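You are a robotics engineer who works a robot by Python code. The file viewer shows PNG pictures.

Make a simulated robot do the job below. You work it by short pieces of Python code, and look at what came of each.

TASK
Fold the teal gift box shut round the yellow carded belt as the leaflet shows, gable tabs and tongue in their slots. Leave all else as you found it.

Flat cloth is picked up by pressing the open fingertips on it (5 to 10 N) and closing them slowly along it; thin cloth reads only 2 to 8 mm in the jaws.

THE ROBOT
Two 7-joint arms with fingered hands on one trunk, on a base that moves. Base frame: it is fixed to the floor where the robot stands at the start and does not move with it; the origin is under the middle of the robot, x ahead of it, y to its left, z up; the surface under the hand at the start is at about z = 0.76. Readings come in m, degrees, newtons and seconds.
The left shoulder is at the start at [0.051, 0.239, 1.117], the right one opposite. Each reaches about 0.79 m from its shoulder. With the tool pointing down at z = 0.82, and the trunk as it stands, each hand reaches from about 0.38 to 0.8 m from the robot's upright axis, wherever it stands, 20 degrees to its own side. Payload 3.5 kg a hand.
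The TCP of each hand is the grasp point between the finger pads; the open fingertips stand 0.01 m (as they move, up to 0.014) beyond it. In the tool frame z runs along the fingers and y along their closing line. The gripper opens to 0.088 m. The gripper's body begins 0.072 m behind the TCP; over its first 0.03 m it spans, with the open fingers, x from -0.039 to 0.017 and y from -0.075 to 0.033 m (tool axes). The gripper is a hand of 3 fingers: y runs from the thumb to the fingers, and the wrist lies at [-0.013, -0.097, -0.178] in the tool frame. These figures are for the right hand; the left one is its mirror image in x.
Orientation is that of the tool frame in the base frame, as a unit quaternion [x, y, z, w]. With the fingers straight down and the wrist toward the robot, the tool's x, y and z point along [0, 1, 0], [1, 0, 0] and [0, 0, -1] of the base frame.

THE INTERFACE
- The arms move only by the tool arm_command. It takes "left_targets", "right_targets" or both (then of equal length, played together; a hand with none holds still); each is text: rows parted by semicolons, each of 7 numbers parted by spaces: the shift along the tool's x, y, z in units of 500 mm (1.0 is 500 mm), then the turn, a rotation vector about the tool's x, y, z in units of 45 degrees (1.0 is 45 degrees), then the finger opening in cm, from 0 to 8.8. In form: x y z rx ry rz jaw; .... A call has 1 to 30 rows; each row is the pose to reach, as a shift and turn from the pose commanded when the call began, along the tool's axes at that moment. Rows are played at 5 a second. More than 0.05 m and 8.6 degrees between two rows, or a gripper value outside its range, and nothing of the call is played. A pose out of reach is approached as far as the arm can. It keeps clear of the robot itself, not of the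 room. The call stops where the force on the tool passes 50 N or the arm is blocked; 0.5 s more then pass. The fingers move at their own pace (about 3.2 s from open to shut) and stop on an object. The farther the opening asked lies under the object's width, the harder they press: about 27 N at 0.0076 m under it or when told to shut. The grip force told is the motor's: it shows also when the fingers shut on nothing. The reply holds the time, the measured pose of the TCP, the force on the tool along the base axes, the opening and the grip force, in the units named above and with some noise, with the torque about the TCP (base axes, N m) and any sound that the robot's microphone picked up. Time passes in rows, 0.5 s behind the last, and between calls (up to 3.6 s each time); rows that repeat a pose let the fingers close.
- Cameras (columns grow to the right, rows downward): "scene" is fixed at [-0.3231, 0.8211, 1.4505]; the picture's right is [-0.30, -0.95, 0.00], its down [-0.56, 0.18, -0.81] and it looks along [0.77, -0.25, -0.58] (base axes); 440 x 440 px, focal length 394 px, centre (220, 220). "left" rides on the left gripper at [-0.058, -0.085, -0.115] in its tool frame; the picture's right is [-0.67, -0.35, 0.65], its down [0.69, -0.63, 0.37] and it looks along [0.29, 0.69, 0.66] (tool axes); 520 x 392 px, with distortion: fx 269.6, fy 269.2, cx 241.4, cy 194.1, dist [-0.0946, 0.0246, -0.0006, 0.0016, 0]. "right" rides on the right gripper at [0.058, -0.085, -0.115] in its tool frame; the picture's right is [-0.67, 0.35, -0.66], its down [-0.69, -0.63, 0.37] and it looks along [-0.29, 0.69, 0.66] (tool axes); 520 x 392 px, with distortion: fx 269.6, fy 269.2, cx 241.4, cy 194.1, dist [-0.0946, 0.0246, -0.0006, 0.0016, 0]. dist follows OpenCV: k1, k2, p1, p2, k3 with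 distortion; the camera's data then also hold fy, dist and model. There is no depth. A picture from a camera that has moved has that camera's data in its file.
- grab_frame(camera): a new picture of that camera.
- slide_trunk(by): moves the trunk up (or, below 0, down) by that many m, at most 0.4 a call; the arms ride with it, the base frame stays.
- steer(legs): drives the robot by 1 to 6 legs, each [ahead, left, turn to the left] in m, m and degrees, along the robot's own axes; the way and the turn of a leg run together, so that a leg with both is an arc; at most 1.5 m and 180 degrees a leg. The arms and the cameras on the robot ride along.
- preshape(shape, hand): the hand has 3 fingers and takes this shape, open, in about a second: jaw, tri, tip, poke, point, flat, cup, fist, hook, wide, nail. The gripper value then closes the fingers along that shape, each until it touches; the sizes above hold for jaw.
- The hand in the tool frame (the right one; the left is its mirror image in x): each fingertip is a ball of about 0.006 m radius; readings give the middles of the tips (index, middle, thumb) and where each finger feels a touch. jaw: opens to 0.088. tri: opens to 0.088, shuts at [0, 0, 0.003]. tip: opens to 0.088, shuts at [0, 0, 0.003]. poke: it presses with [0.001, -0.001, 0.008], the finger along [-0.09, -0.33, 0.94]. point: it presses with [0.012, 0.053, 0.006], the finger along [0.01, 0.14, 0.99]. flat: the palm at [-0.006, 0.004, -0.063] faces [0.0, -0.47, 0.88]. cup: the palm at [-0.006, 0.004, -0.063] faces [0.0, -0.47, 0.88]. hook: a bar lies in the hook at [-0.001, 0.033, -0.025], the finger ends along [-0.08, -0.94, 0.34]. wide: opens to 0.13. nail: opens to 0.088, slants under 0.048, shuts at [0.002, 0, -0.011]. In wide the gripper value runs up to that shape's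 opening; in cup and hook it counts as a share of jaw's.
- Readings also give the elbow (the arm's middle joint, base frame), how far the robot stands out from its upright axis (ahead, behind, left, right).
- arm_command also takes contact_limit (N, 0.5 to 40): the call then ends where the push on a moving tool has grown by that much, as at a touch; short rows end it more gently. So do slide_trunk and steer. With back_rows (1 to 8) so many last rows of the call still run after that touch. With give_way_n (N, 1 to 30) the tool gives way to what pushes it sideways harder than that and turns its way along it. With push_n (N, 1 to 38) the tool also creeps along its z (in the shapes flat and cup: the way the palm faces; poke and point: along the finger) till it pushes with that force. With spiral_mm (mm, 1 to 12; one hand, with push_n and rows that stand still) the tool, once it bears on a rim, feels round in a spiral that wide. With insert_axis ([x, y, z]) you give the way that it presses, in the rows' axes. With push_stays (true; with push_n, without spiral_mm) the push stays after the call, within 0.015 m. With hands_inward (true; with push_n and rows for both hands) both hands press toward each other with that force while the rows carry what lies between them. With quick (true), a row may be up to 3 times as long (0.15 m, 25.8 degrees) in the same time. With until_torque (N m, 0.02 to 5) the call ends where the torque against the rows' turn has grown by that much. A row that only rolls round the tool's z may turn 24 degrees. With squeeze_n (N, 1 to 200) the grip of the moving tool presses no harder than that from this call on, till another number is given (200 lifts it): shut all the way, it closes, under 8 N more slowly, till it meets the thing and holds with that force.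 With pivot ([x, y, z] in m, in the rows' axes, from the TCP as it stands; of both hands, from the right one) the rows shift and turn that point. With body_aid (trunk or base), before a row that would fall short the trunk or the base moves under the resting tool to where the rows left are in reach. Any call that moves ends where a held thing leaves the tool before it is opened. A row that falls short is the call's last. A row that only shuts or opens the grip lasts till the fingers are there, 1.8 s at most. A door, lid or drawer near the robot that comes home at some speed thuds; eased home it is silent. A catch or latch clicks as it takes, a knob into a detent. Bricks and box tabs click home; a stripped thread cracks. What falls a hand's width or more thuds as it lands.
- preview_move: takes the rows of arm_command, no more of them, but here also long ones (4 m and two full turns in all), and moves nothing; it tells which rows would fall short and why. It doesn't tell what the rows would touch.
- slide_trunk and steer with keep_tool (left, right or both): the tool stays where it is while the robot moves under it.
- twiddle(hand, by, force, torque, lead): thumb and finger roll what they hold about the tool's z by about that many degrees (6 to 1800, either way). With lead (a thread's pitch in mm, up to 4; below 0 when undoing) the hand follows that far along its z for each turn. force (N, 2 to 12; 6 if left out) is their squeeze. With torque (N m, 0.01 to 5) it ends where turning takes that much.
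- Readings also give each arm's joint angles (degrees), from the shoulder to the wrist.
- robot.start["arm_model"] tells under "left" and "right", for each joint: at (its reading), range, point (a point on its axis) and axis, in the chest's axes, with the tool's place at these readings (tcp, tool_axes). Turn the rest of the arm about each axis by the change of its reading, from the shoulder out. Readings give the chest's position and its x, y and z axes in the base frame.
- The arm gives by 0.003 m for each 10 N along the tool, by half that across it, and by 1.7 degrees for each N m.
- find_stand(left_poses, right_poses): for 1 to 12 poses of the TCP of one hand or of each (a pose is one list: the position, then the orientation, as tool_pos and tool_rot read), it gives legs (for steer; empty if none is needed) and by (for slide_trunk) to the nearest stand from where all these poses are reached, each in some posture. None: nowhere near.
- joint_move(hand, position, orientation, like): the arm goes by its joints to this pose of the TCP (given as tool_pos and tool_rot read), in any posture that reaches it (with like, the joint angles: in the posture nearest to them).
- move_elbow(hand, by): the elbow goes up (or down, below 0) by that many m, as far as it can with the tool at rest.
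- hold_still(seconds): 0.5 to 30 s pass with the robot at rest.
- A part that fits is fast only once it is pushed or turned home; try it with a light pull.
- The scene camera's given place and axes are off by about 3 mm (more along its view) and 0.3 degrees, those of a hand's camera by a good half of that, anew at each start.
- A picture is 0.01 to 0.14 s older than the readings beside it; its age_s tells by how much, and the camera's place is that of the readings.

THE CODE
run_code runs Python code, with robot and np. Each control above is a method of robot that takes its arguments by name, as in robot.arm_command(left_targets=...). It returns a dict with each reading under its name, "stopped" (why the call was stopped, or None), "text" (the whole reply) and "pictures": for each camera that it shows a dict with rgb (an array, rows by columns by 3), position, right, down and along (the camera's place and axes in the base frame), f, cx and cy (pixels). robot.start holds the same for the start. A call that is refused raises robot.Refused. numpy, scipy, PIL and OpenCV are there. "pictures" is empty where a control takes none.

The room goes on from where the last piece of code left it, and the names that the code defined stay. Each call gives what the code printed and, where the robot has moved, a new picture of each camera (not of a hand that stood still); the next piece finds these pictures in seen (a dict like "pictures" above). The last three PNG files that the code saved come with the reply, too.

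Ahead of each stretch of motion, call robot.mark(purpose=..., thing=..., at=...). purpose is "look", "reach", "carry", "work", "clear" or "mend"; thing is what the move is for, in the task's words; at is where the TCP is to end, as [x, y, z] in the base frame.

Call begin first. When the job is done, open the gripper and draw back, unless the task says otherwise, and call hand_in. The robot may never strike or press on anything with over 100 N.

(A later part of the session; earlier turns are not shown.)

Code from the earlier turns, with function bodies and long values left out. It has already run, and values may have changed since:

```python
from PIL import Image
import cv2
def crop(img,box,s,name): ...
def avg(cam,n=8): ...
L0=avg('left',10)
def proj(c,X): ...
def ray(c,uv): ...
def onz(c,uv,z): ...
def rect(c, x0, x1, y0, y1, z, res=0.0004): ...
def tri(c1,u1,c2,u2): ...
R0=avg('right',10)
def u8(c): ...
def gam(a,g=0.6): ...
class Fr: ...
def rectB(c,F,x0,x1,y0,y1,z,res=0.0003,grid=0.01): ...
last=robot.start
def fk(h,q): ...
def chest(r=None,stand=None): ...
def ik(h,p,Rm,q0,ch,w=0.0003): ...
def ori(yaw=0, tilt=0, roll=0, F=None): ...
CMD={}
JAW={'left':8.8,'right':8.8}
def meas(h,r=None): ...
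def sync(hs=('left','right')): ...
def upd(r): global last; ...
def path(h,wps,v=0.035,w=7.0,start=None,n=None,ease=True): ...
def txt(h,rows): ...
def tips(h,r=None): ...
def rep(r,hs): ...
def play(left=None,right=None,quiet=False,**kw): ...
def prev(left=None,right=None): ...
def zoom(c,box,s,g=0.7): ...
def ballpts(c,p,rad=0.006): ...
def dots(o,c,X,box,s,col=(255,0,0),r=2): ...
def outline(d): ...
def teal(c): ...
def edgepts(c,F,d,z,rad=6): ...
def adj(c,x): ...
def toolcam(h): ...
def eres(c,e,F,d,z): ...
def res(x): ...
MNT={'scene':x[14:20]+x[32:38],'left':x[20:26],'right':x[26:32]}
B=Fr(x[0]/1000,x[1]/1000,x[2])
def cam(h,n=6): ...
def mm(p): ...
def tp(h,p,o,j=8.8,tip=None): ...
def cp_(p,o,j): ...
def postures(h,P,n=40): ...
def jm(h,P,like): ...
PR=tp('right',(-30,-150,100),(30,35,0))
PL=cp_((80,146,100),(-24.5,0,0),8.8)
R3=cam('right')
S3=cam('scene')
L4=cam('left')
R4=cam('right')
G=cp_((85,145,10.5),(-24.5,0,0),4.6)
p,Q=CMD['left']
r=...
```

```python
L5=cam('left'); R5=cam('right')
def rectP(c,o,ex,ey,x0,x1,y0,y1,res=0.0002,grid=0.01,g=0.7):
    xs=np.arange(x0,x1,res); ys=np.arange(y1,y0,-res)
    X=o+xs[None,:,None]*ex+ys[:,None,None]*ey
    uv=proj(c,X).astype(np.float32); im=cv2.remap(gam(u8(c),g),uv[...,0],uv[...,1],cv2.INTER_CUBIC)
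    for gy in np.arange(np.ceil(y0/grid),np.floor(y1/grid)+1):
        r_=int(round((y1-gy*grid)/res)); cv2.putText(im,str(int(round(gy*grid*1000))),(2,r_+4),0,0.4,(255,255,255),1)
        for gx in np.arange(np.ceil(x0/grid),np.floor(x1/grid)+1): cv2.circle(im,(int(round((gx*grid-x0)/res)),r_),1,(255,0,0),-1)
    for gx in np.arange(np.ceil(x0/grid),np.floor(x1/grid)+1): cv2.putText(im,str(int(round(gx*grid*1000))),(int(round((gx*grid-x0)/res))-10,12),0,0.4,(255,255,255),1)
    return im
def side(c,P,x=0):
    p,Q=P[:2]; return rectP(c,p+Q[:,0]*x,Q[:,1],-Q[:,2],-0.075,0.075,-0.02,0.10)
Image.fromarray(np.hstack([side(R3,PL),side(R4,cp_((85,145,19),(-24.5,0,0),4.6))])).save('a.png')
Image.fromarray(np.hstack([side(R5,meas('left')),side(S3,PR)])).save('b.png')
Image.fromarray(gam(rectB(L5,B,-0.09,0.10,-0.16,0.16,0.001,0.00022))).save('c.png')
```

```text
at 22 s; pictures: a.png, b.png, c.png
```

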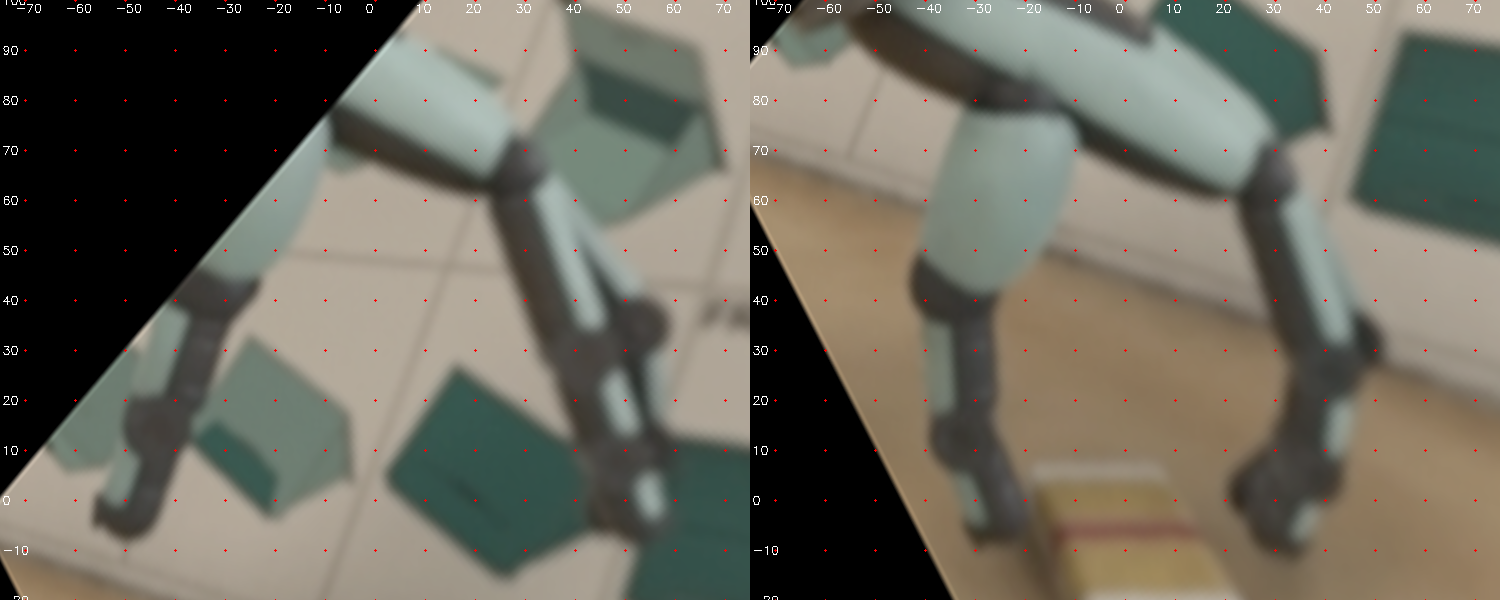

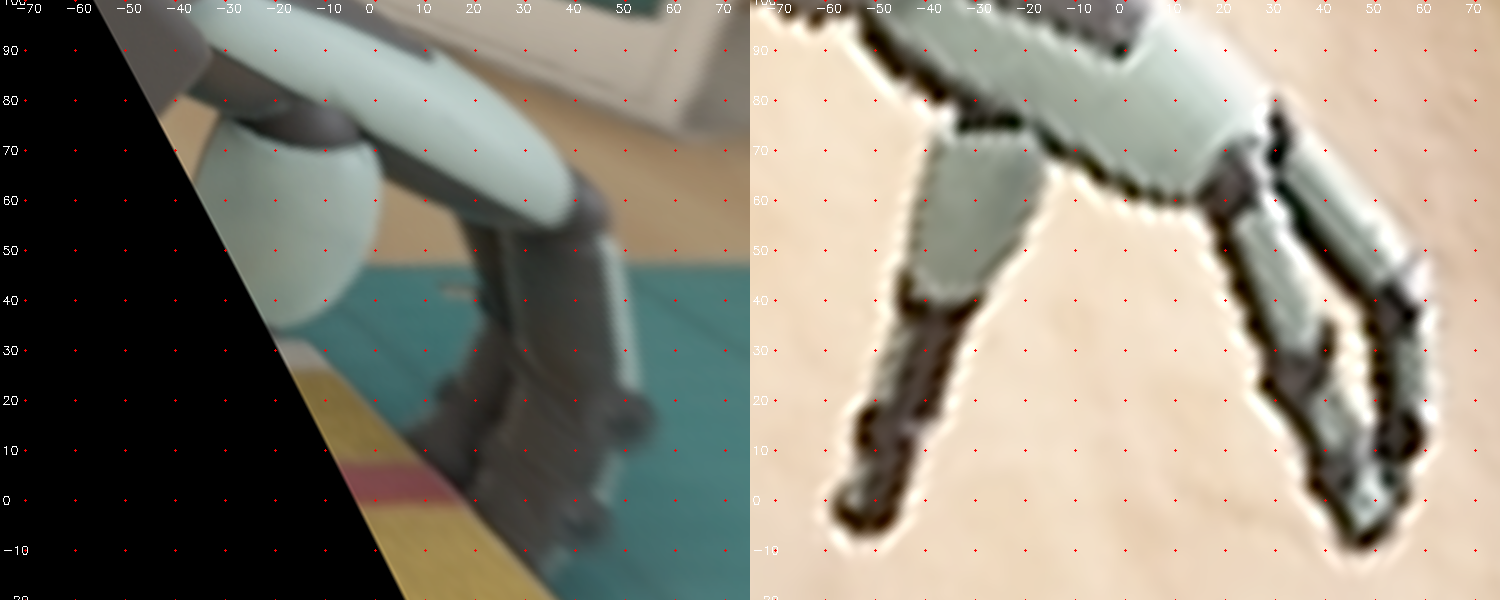

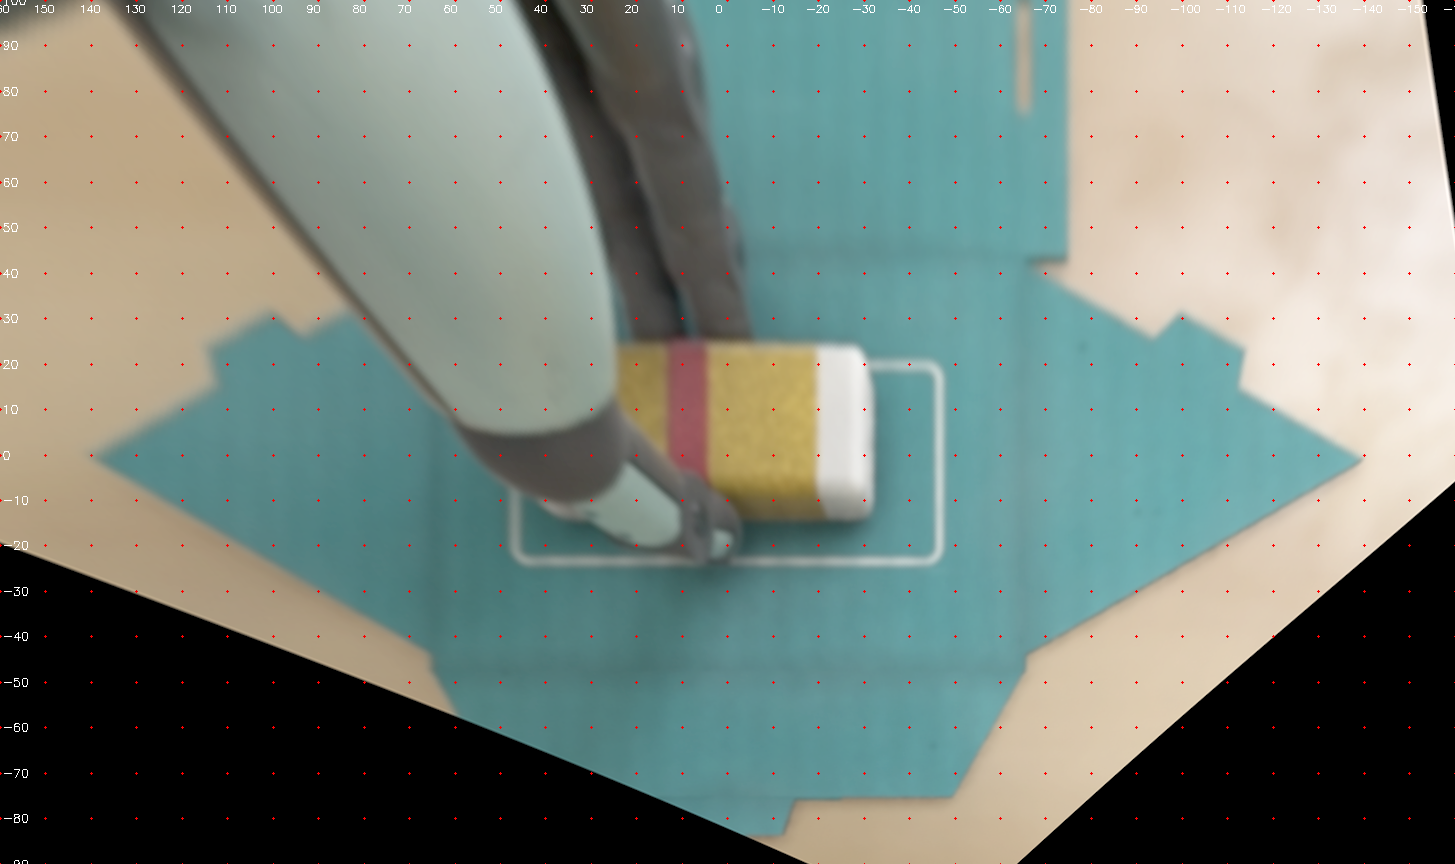

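```python
robot.mark(purpose='work',thing='teal gift box (hold its floor down)',at=CMD['left'][0].tolist())
p,Q=CMD['left']
r=play(left=[(p,Q,1.8)]*4,push_n=10,push_stays=True)
T45={'right':np.array([-0.0005,-0.0278,0.0017]),'left':np.array([0.0005,-0.0278,0.0017])}
def t45(h,p,o,j=4.6): return tp(h,p,o,j,T45[h])
rows=path('right',[t45('right',(-10,-175,70),(65,35,0)),t45('right',(0,-156,18),(90,35,0))],v=0.02,w=6)
prev(right=rows)
q=np.array(last['right_joint angles'])
for P in rows[::3]+rows[-1:]:
    q,e,pts=ik('right',P[0],P[1],q,chest()); print(q.round(0),round(e,3),B.l(pts[3]),B.l(pts[5]))
```

```text
t 23.2 stopped: None
  left tcp [-0.4  1.8 11.4] F [-0.1  0.1  8.4] w 0.0289 g 8.4 tips [[18.5, -2.3, 8.5], [19.3, 10.2, 9.4], [-20.4, 1.9, 9.1]]
   > left_mean force: [0.27, 0.58, 8.04]
   > left_still pressing with: 10
   > left_touch: [[-0.0059, 0.0161, 0.0056], [0.0094, 0.0147, 0.0023], [-0.0012, -0.0165, 0.0031]]
   > right_mean force: [-0.07, 0.33, -0.08]
   > left joints allow a turn about the tool's z of: [220.0, -40.0]
every row is in reach
right fingertips at the last pose, as now bent (base frame): [[0.401, 0.353, 0.822], [0.414, 0.359, 0.822], [0.432, 0.277, 0.766]]
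[ 28.  54. -34. 129.  25. -46.  56.] 0.0 [-0.3054 -0.4749  0.1774] [-0.1415 -0.2424  0.2174]
[ 40.  72. -52. 120.  27. -10.  46.] 0.0 [-0.2845 -0.5132  0.2671] [-0.1074 -0.2974  0.1992]
[ 60.  74. -78. 106.   7.  21.  51.] 0.0 [-0.2433 -0.5013  0.3118] [-0.0611 -0.3265  0.1744]
[ 67.  64. -87.  89.  -9.  46.  48.] 0.0 [-0.2017 -0.4654  0.299 ] [-0.0082 -0.3243  0.1402]
[ 69.  59. -89.  81. -14.  55.  45.] 0.0 [-0.1856 -0.4453  0.2886] [ 0.0121 -0.3155  0.1253]
at 23 s; pictures: scene
```

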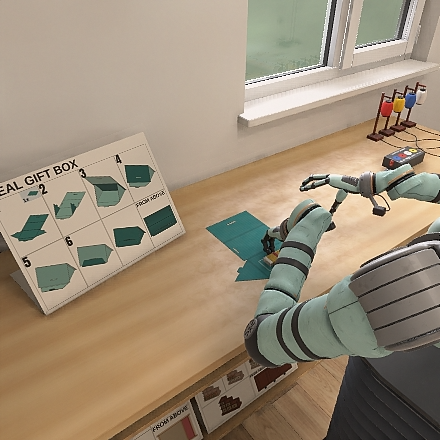

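```python
robot.mark(purpose='reach',thing='right gable of the teal gift box',at=rows[-1][0].tolist())
r=play(right=rows)
print(r['right_fingertips'],r['right_joint angles'],B.l(r['right_elbow']), r['left_wrist_force'],B.l(r['left_tool_pos']))
L6=cam('left'); R6=cam('right'); S6=cam('scene')
Image.fromarray(np.hstack([zoom(R6,(150,220,270,340),6),zoom(L6,(400,0,520,120),6)])).save('a.png')
```

```text
t 26.6 stopped: None
  right tcp [  -1.8 -135.    37.2] F [-0.   0.2  0.2] w 0.0453 g 0.0 tips [[-7.1, -109.7, 50.4], [7.5, -110.1, 51.3], [-1.4, -157.7, 17.5]]
   > left_still pressing with: 10
   > left_touch: [[-0.0064, 0.017, 0.0056], [0.0088, 0.0158, 0.0019], [0.001, -0.0169, 0.0038]]
   > right joints allow a turn about the tool's z of: [160.0, -240.0]
[[0.0052, 0.0283, 0.0037], [-0.0094, 0.0285, 0.0027], [-0.0004, -0.0299, 0.0031]] [76.2, 59.0, -101.3, 81.7, -2.3, 55.9, 36.2] [-0.1736 -0.433   0.3124] [0.2, -0.4, 11.1] [-0.0002  0.0016  0.0113]
at 27 s; pictures: scene, right, a.png
```

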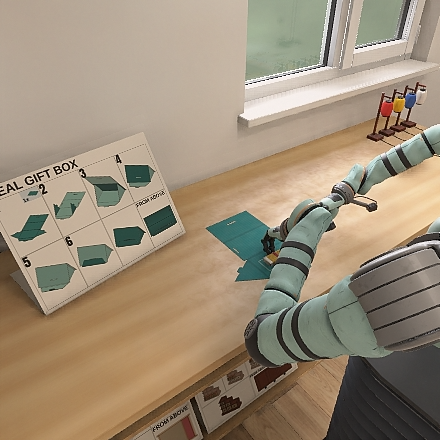

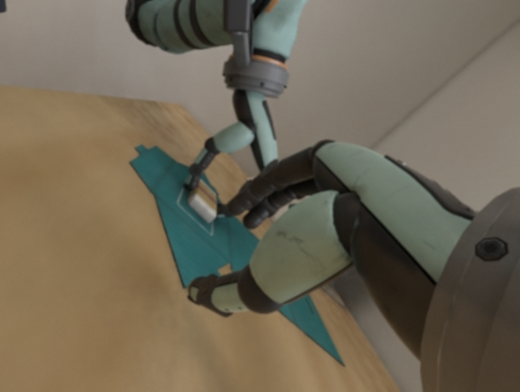

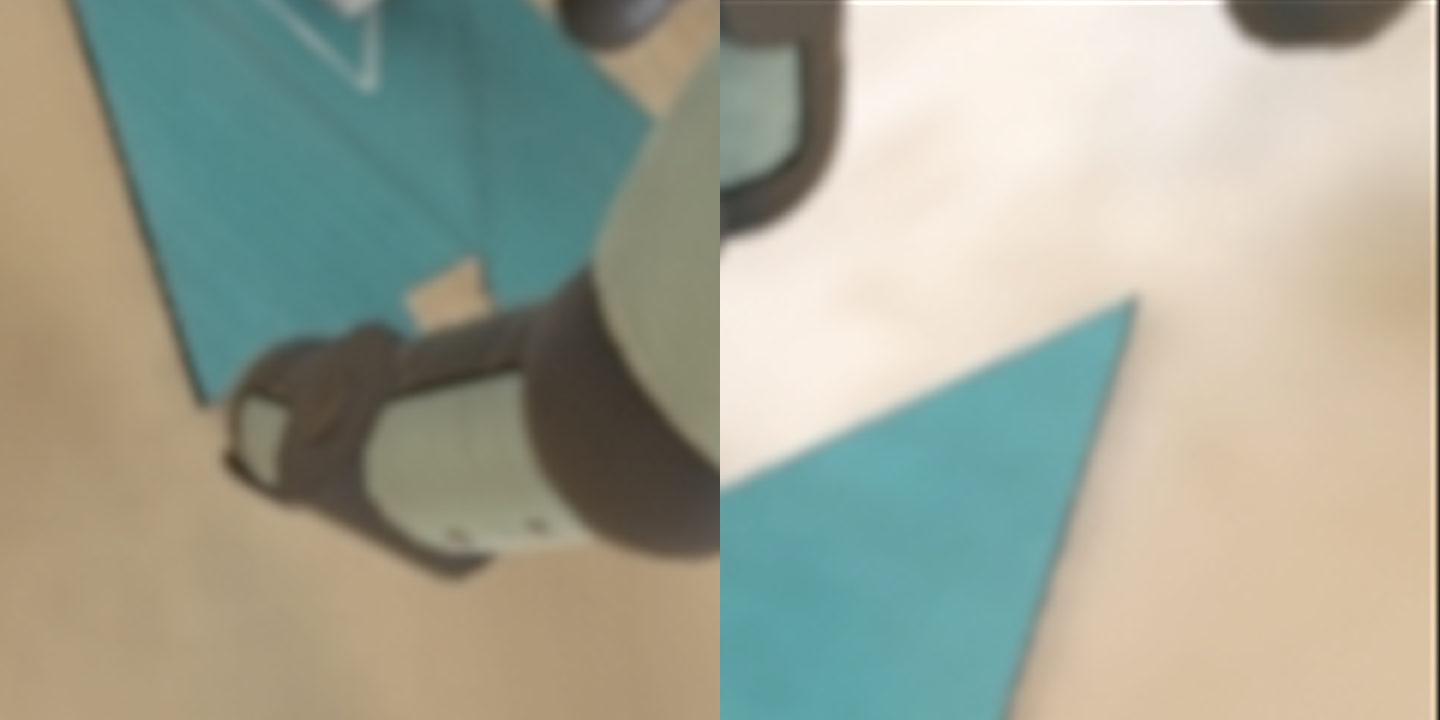

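```python
print(B.l(onz(R6,[[150+202/6,220+409/6]],0.76))*1000,B.l(onz(L6,[[400+(1140-720)/6,293/6]],0.761))*1000)
def tt(h,p,o,j=None,k=2): return tp(h,p,o,JAW[h] if j is None else j,np.array(last[h+'_fingertips'][k]))
O=(90,35,0)
rows=path('right',[tt('right',(0.5,-151,11),O),tt('right',(0.5,-150.5,3),O)],n=10,ease=False)
r=play(right=rows,contact_limit=2)
def closeup(rb=(150,230,270,350),lb=(400,0,520,120),s=6,name='a.png'):
    global Lc,Rc
    Lc=cam('left'); Rc=cam('right')
    Image.fromarray(np.hstack([zoom(Rc,rb,s),zoom(Lc,lb,s)])).save(name)
closeup()
```

```text
[[   1.1934 -139.1783    0.    ]] [[   0.1538 -140.7474    1.    ]]
t 29.1 stopped: stopped in row 10 (right hand): the force on the tool changed by as much as was asked; the commanded pose now lies on the row's line, as far along as the tool got
  right tcp [   1.1 -128.2   26.9] F [0.9 0.5 0.8] w 0.0458 g 0.1 tips [[-4.1, -102.9, 40.1], [10.5, -103.2, 41.0], [1.6, -150.9, 7.2]]
   > left_still pressing with: 10
   > left_touch: [[-0.0061, 0.017, 0.0061], [0.0089, 0.0162, 0.0025], [0.0002, -0.0185, 0.004]]
   > right_touch: [-, -, [0.0027, -0.033, 0.0101]]
   > right joints allow a turn about the tool's z of: [160.0, -240.0]
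   > stopped in row 10 (right hand): the force on the tool changed by as much as was asked; the commanded pose now lies on the row's line, as far along as the tool got
at 29 s; pictures: scene, right, a.png
```

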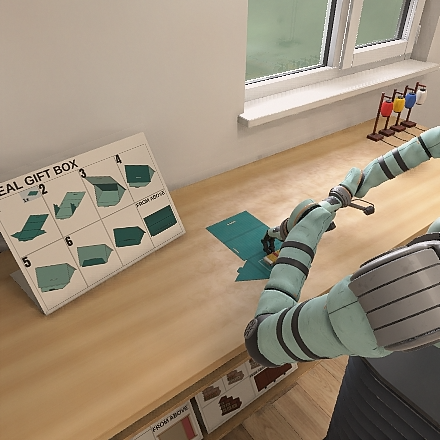

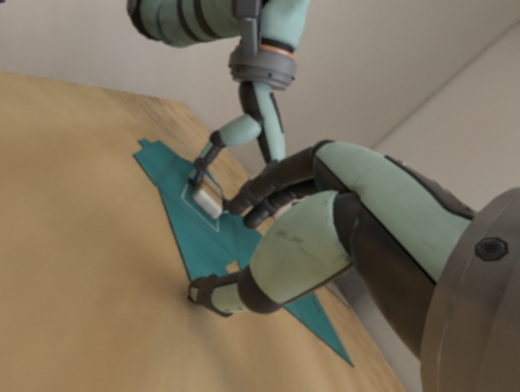

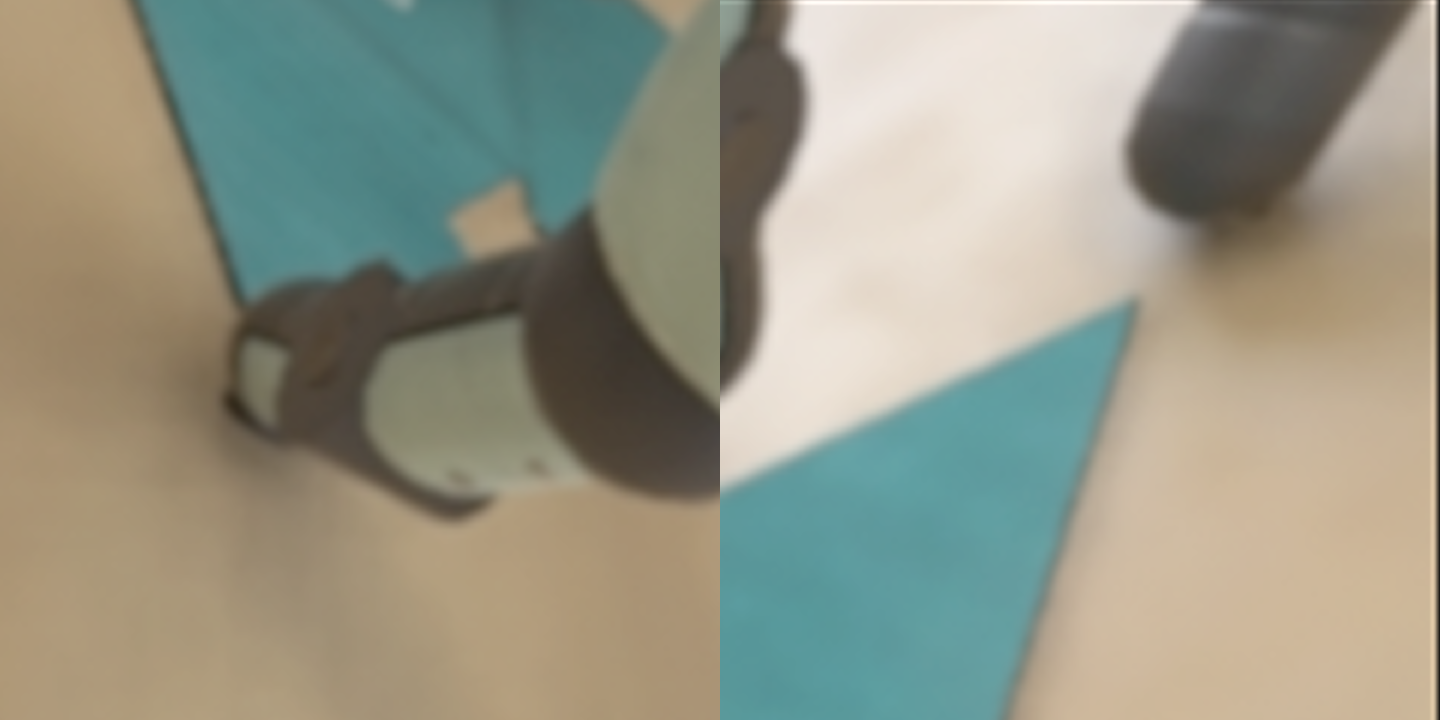

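```python
rows=path('right',[tt('right',(2.2,-147,6.9),O),tt('right',(2.2,-138.5,6.9),O)],n=8,ease=False)
robot.mark(purpose='work',thing='right gable of the teal gift box',at=rows[-1][0].tolist())
r=play(right=rows+[rows[-1]]*2,contact_limit=3.5)
print(r['right_fingertips'])
closeup()
```

```text
t 31.2 stopped: stopped in row 8 (right hand): the force on the tool changed by as much as was asked; the commanded pose now lies on the row's line, as far along as the tool got
  right tcp [   1.7 -119.5   27. ] F [0.2 0.  1.2] w 0.0458 g 0.1 tips [[-3.5, -94.2, 40.2], [11.1, -94.6, 41.1], [1.6, -141.9, 6.7]]
   > left_still pressing with: 10
   > left_touch: [[-0.0067, 0.0152, 0.0054], [0.0091, 0.0145, 0.0019], [-0.002, -0.0197, 0.0055]]
   > right_touch: [-, -, [0.003, -0.0333, 0.0104]]
   > right joints allow a turn about the tool's z of: [160.0, -240.0]
   > stopped in row 8 (right hand): the force on the tool changed by as much as was asked; the commanded pose now lies on the row's line, as far along as the tool got
[[0.0052, 0.0283, 0.0037], [-0.0094, 0.0285, 0.0027], [0.0002, -0.03, 0.0037]]
at 31 s; pictures: scene, right, a.png
```

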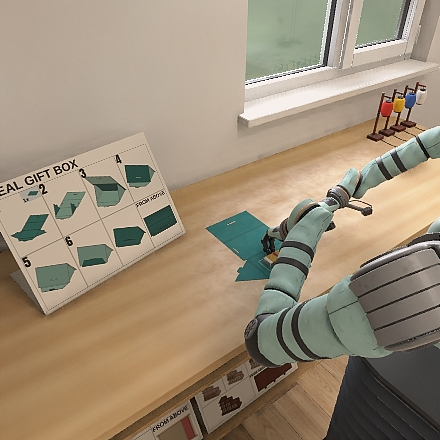

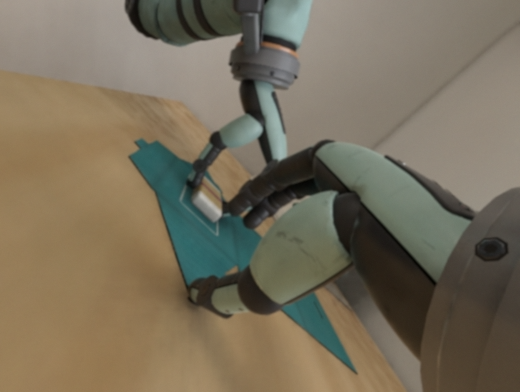

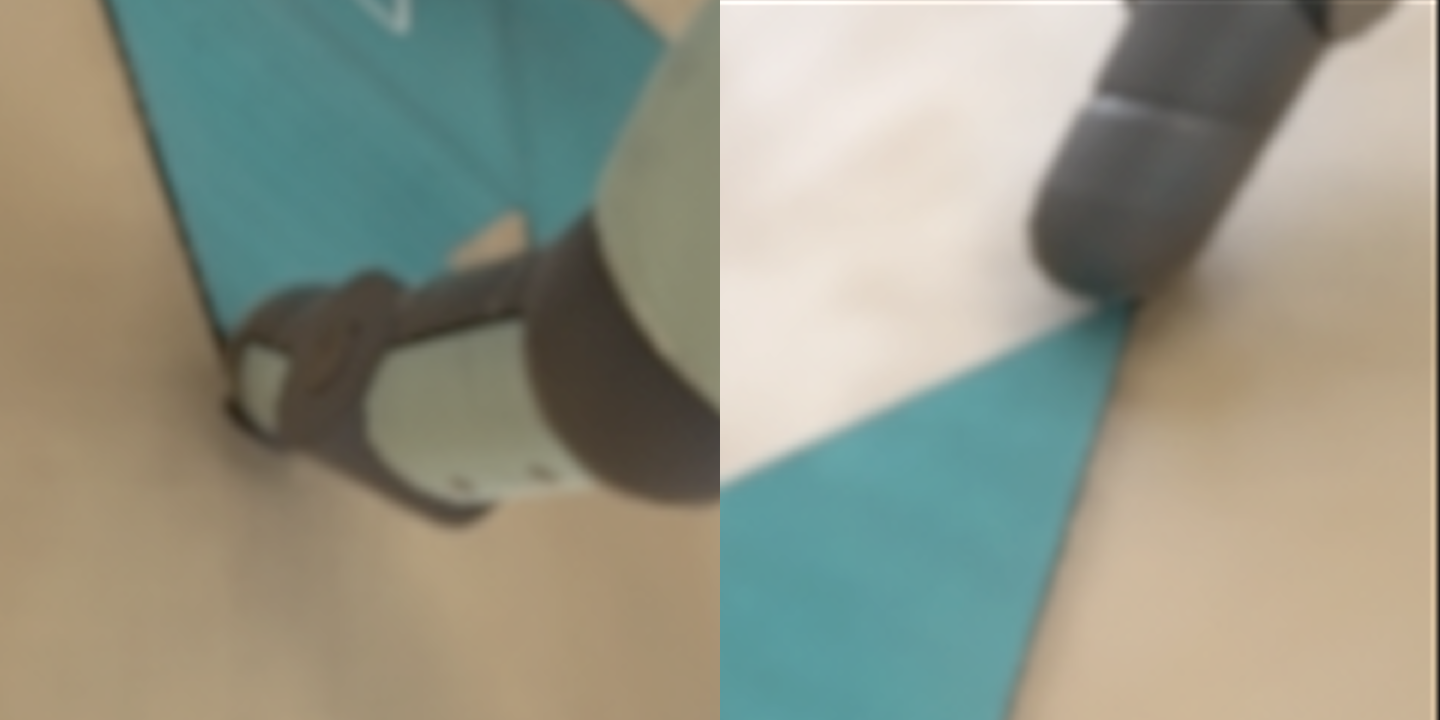

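```python
def arcR(th,Rr=73.0,u=2.0):
    t=np.radians(th); return (u,-65.5-Rr*np.cos(t)-1.5,6.8+Rr*np.sin(t))
rows=[tt('right',arcR(0,74),O),tt('right',arcR(0),O)]+[tt('right',arcR(t),O) for t in (1,2.5,4.5,7,10,12.5,14)]
r=play(right=rows+[rows[-1]]*2)
print(r['right_fingertips'])
closeup()
```

```text
t 33.5 stopped: None
  right tcp [   2.3 -115.7   44.2] F [ 0.1 -0.9  0. ] w 0.0458 g 0.0 tips [[-3.0, -90.4, 57.5], [11.6, -90.8, 58.4], [1.8, -137.4, 25.1]]
   > left_mean force: [0.93, -0.09, 10.68]
   > left_still pressing with: 10
   > left_touch: [[-0.0066, 0.016, 0.0044], [0.0091, 0.0153, 0.0024], [-0.0024, -0.0189, 0.0062]]
   > right_mean force: [-0.24, 0.2, -0.27]
   > right joints allow a turn about the tool's z of: [150.0, -240.0]
[[0.0052, 0.0283, 0.0037], [-0.0094, 0.0285, 0.0027], [0.0006, -0.0288, 0.0031]]
at 34 s; pictures: scene, right, a.png
```

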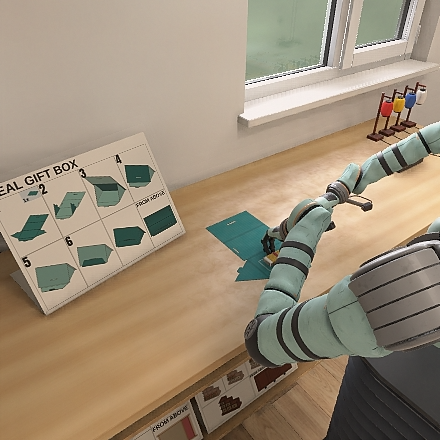

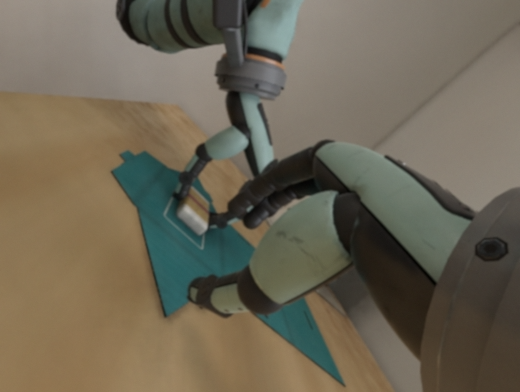

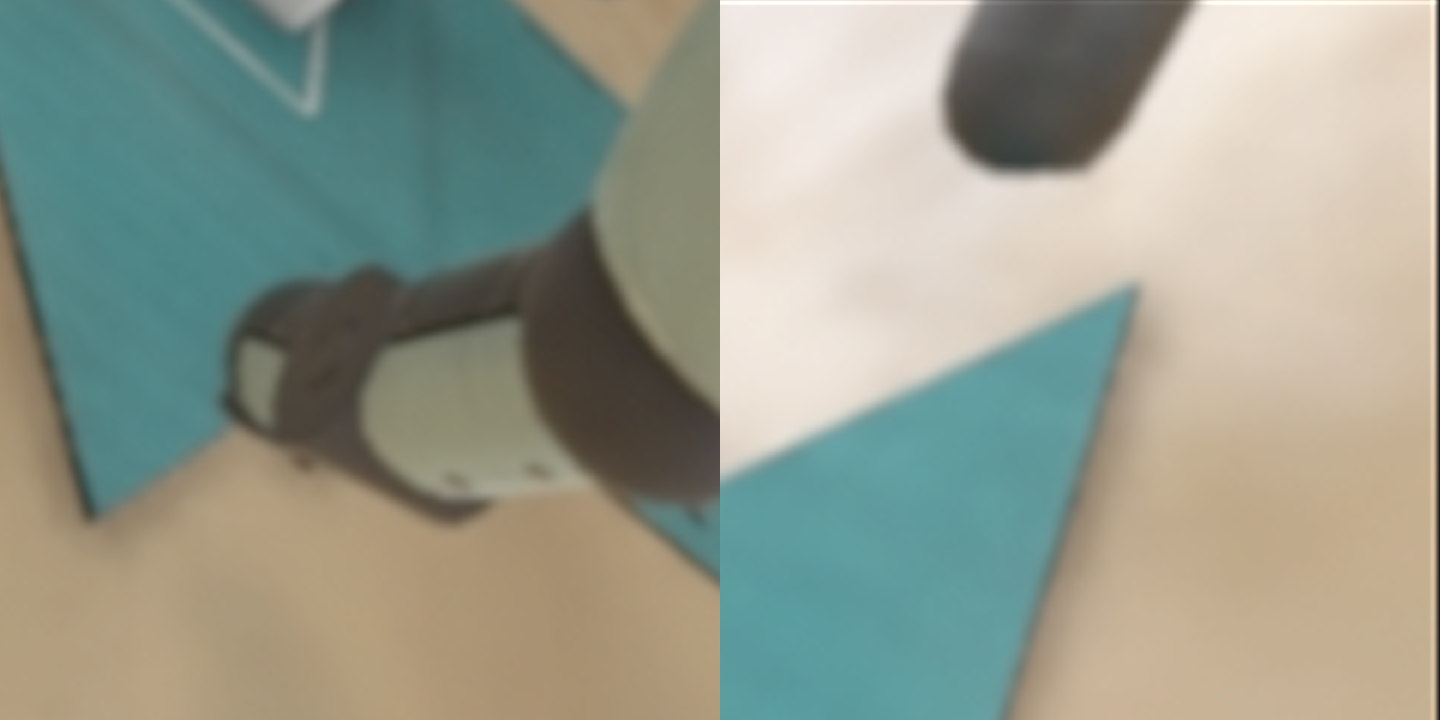

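```python
X,e=tri(Rc,[150+92/6,230+517/6],Lc,[400+(1140-720)/6,282/6]); print(B.l(X)*1000,e)
X,e=tri(R6,[150+203/6,220+404/6],L6,[400+(1140-720)/6,293/6]); print(B.l(X)*1000,e)
d=np.clip(128+3*(Lc['rgb']/Lc['rgb'].mean()*L5['rgb'].mean()-L5['rgb']),0,255).astype(np.uint8)
Image.fromarray(d).resize((1560,1176),Image.BICUBIC).save('b.png')
```

```text
[  -0.4054 -140.0184    1.2507] 0.0018528503417215014
[   0.1217 -140.6054    1.2859] 0.00027869909274360233
at 34 s; pictures: b.png
```

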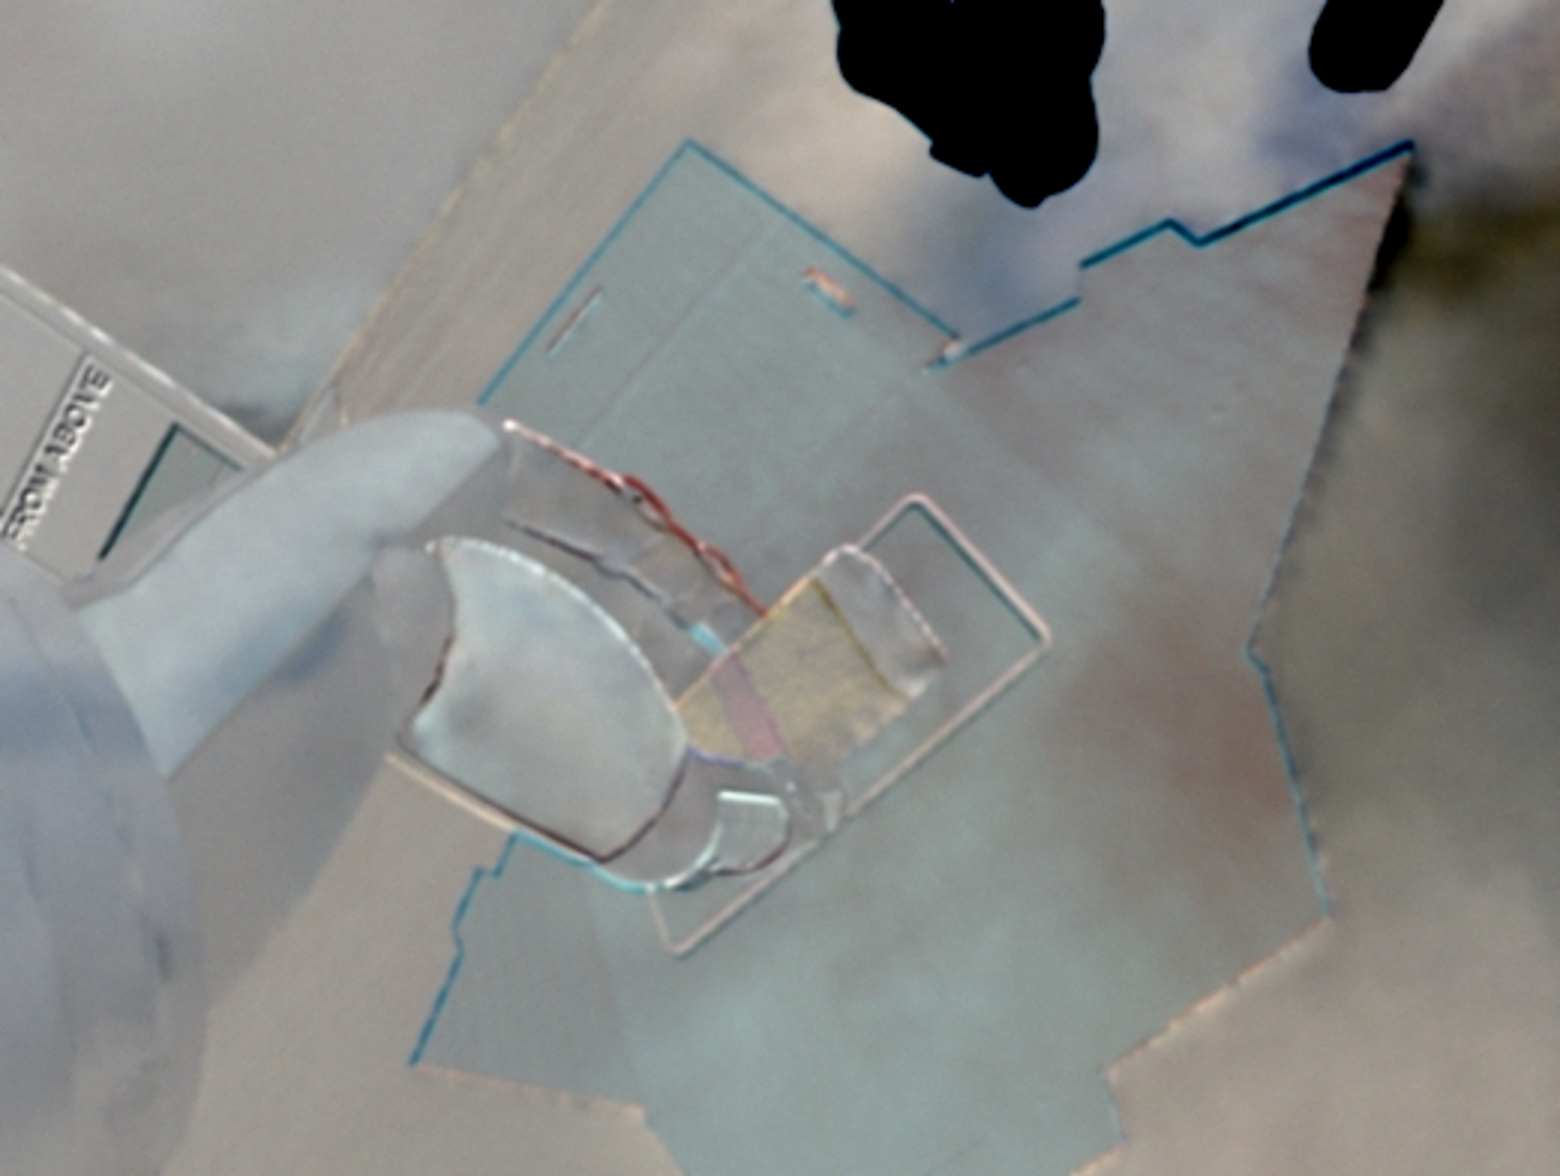

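```python
Lc=cam('left',16); Rc=cam('right',16)
p,Q=meas('right'); tb=np.array(last['right_fingertips'][2])
corner=tb+[0.003,-0.0032,0.0069]
tc=adj(toolcam('right'),MNT['right'])
def zf(c,box,s,g=0.5,gain=1.3):
    x0,y0,x1,y1=box; M=np.array([[s,0,-x0*s],[0,s,-y0*s]],float)
    a=c['rgb'].astype(np.float32); a=a+1.2*(a-cv2.GaussianBlur(a,(0,0),1.3))
    a=cv2.warpAffine(a,M,(int((x1-x0)*s),int((y1-y0)*s)),flags=cv2.INTER_CUBIC)
    return np.clip(gain*255*(np.clip(a,0,255)/255)**g-30,0,255).astype(np.uint8)
b1=(175,265,225,315); o1=zf(Rc,b1,14); dots(o1,tc,[corner],b1,14,r=4); dots(o1,tc,ballpts(tc,tb,0.0057),b1,14,(255,255,0))
b2=(425,0,475,50); o2=zf(Lc,b2,14); dots(o2,Lc,[p+Q@corner],b2,14,r=4); dots(o2,Lc,ballpts(Lc,p+Q@tb,0.0057),b2,14,(255,255,0))
Image.fromarray(np.hstack([o1,o2])).save('a.png')
b1=(160,300,220,360); b2=(260,285,320,345)
Image.fromarray(np.hstack([zf(R0,b1,12),zf(L0,b2,12)])).save('b.png')
```

```text
at 34 s; pictures: a.png, b.png
```

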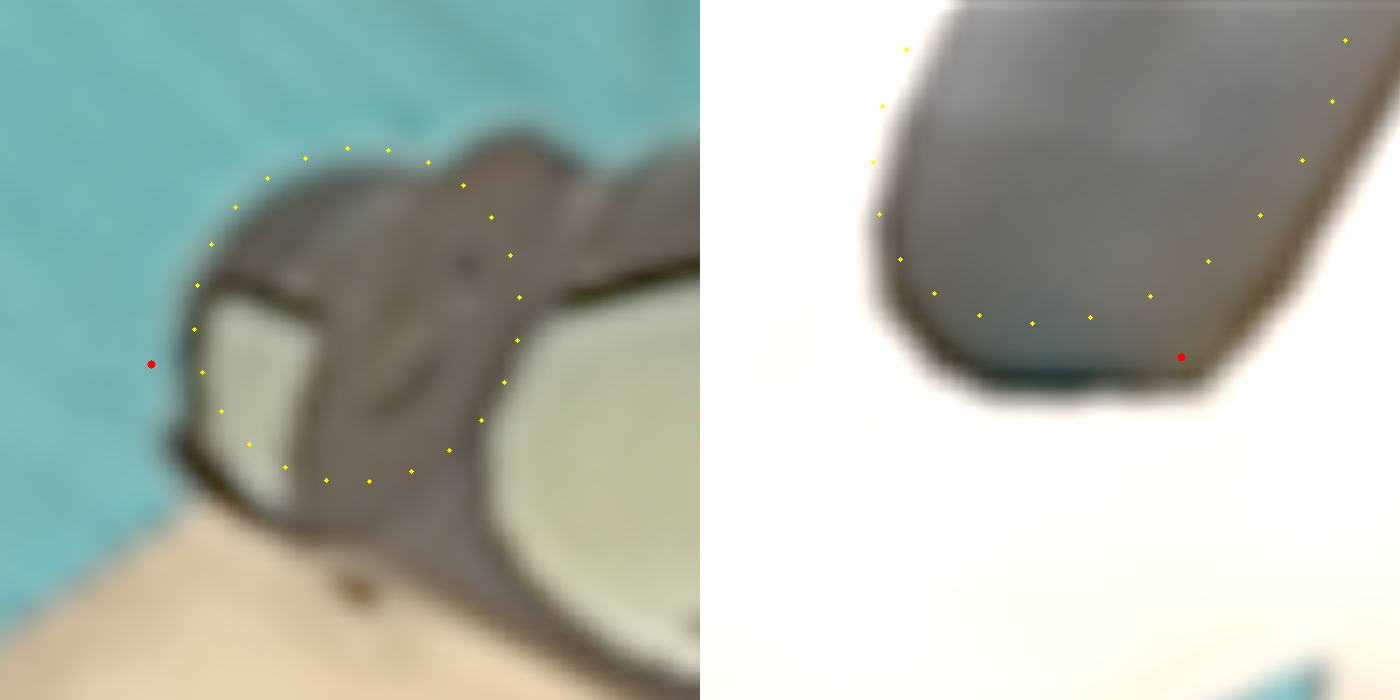

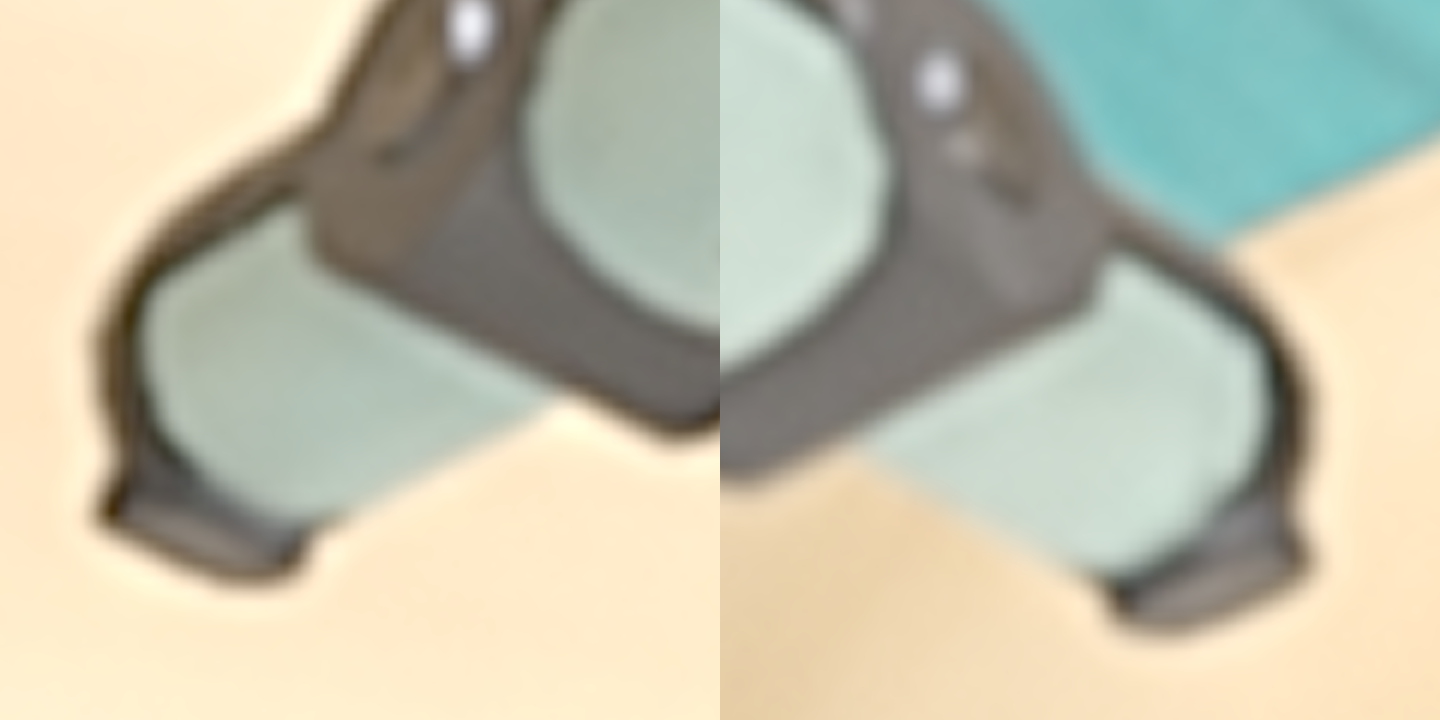

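```python
robot.mark(purpose='mend',thing='right gable of the teal gift box',at=tt('right',(4.4,-133,6.9),O)[0].tolist())
r=play(right=path('right',[tt('right',(13,-139,18),O),tt('right',(14,-139,10),O)],n=5),quiet=True)
r=play(right=path('right',[tt('right',(14,-139,4),O)],n=5,ease=False),contact_limit=1.5)
z0=B.l(tips('right'))[2,2]*1000
rows=path('right',[tt('right',(4.2,-133,z0-0.3),O)],n=9,ease=False)
r=play(right=rows+[rows[-1]]*2,contact_limit=3.5)
print(r['right_fingertips'])
closeup()
```

```text
t 36.0 stopped: stopped in row 3 (right hand): the force on the tool changed by as much as was asked; the commanded pose now lies on the row's line, as far along as the tool got
  right tcp [  14.5 -116.7   25.9] F [-0.7  1.   0.7] w 0.0457 g 0.1 tips [[9.4, -91.4, 39.0], [24.0, -91.8, 40.0], [13.9, -138.6, 6.9]]
   > left_still pressing with: 10
   > left_touch: [[-0.006, 0.016, 0.0044], [0.0086, 0.0155, 0.0022], [-0.0023, -0.0185, 0.0058]]
   > right_touch: [-, -, [0.003, -0.0323, 0.0104]]
   > right joints allow a turn about the tool's z of: [160.0, -240.0]
   > stopped in row 3 (right hand): the force on the tool changed by as much as was asked; the commanded pose now lies on the row's line, as far along as the tool got
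t 38.5 stopped: stopped in row 10 (right hand): the force on the tool changed by as much as was asked; the commanded pose now lies on the row's line, as far along as the tool got
  right tcp [   5.1 -112.6   28.1] F [ 0.8 -0.1  1.6] w 0.046 g 0.0 tips [[-0.2, -87.3, 41.3], [14.4, -87.7, 42.3], [5.6, -135.9, 9.8]]
   > left_still pressing with: 10
   > left_touch: [[-0.0061, 0.016, 0.0056], [0.0089, 0.016, 0.0025], [-0.0017, -0.019, 0.0062]]
   > right_touch: [-, -, [0.0031, -0.0327, 0.0092]]
   > right joints allow a turn about the tool's z of: [160.0, -240.0]
   > stopped in row 10 (right hand): the force on the tool changed by as much as was asked; the commanded pose now lies on the row's line, as far along as the tool got
[[0.0052, 0.0283, 0.0037], [-0.0094, 0.0285, 0.0027], [-0.0004, -0.0296, 0.0016]]
at 39 s; pictures: scene, right, a.png
```

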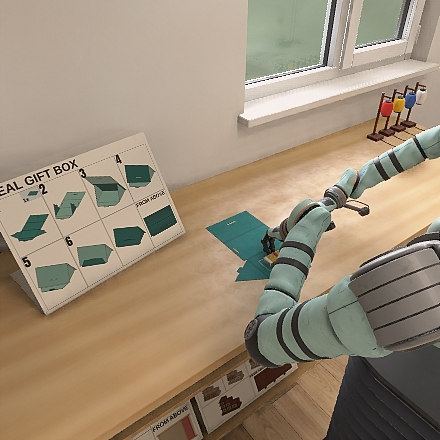

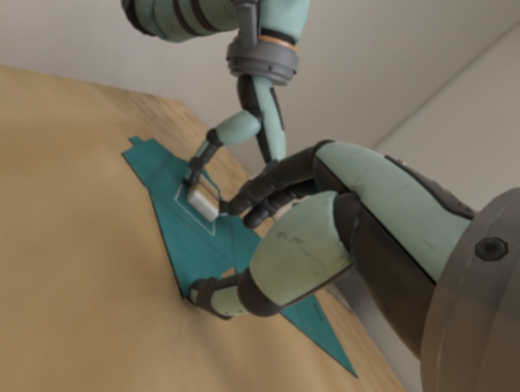

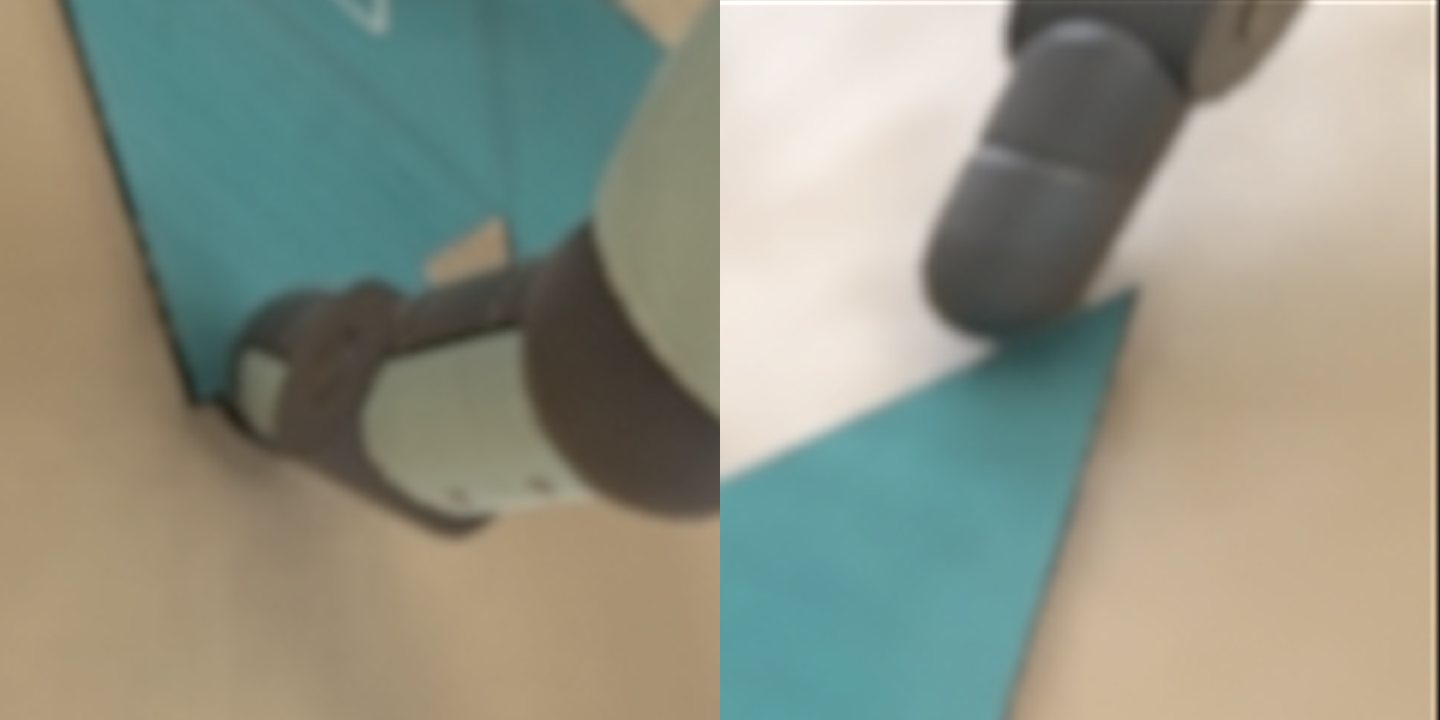

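```python
Lc=cam('left',16); Rc=cam('right',16)
b1=(170,275,215,320); b2=(428,25,478,75)
o1=zf(Rc,b1,16,0.45,1.4); o2=zf(Lc,b2,14.4,0.6,1.1)
Image.fromarray(np.hstack([o1,o2])).save('a.png')
for t in [(1.6,-150.9,7.2),(1.6,-141.9,6.7),(1.8,-137.4,25.1),(5.6,-135.9,9.8),(5.6,-135.9,7)]:
    U=(proj(L6,ballpts(L6,mm(t),0.0057))-[400,0])*6+[720,0]; print(t,U[:,0].min(),U[:,1].max())
print(last['text'])
```

```text
(1.6, -150.9, 7.2) 1134.4585510973307 206.65699309049705
(1.6, -141.9, 6.7) 1038.7269741166654 303.8309652443027
(1.8, -137.4, 25.1) 952.0589952096825 165.8993218966819
(5.6, -135.9, 9.8) 927.936093260377 321.34840434046396
(5.6, -135.9, 7) 933.974714389581 346.2587310200421
clock: 38.5
left_tool_pos: [0.3751, 0.4453, 0.7715]
left_tool_rot: [0.582, 0.813, -0.002, -0.001]
left_wrist_force: [0.2, -0.2, 10.6]
left_still pressing with: 10
left_moment: [-0.08, 0.09, -0.01]
left_gripper_width: 0.0278
left_gripper_force: 7.9
left_shape: jaw
left_fingertips: [[-0.0045, 0.0187, 0.0026], [0.0095, 0.0194, 0.0018], [0.0002, -0.02, 0.0022]]
left_touch: [[-0.0061, 0.016, 0.0056], [0.0089, 0.016, 0.0025], [-0.0017, -0.019, 0.0062]]
left_joint angles: [42.2, 13.2, -43.8, 101.7, 38.0, -112.0, 92.1]
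left_elbow: [0.0676, 0.6028, 0.8733]
right_tool_pos: [0.4171, 0.3383, 0.7881]
right_tool_rot: [-0.157, 0.941, 0.297, -0.049]
right_wrist_force: [0.8, 0.2, 1.6]
right_moment: [-0.05, -0.04, 0.0]
right_gripper_width: 0.046
right_gripper_force: 0.0
right_shape: jaw
right_fingertips: [[0.0052, 0.0283, 0.0037], [-0.0094, 0.0285, 0.0027], [-0.0004, -0.0296, 0.0016]]
right_touch: [-, -, [0.0031, -0.0327, 0.0092]]
right_joint angles: [75.6, 55.2, -100.1, 79.4, -2.1, 53.8, 37.5]
right_elbow: [0.3541, -0.0049, 1.0602]
right joints allow a turn about the tool's z of: [160.0, -240.0]
trunk travel left (down, up): [-0.196, 0.258]
robot x, y, heading: [-0.0854, 0.2744, 19.4]
stands out: [0.566, 0.261, 0.323, 0.489]
chest position: [-0.0608, 0.2822, 1.1172]
chest axes: [[0.9288, 0.3251, -0.1781], [-0.3302, 0.9439, 0.0009], [0.1684, 0.058, 0.984]]
stopped in row 10 (right hand): the force on the tool changed by as much as was asked; the commanded pose now lies on the row's line, as far along as the tool got
at 39 s; pictures: a.png
```

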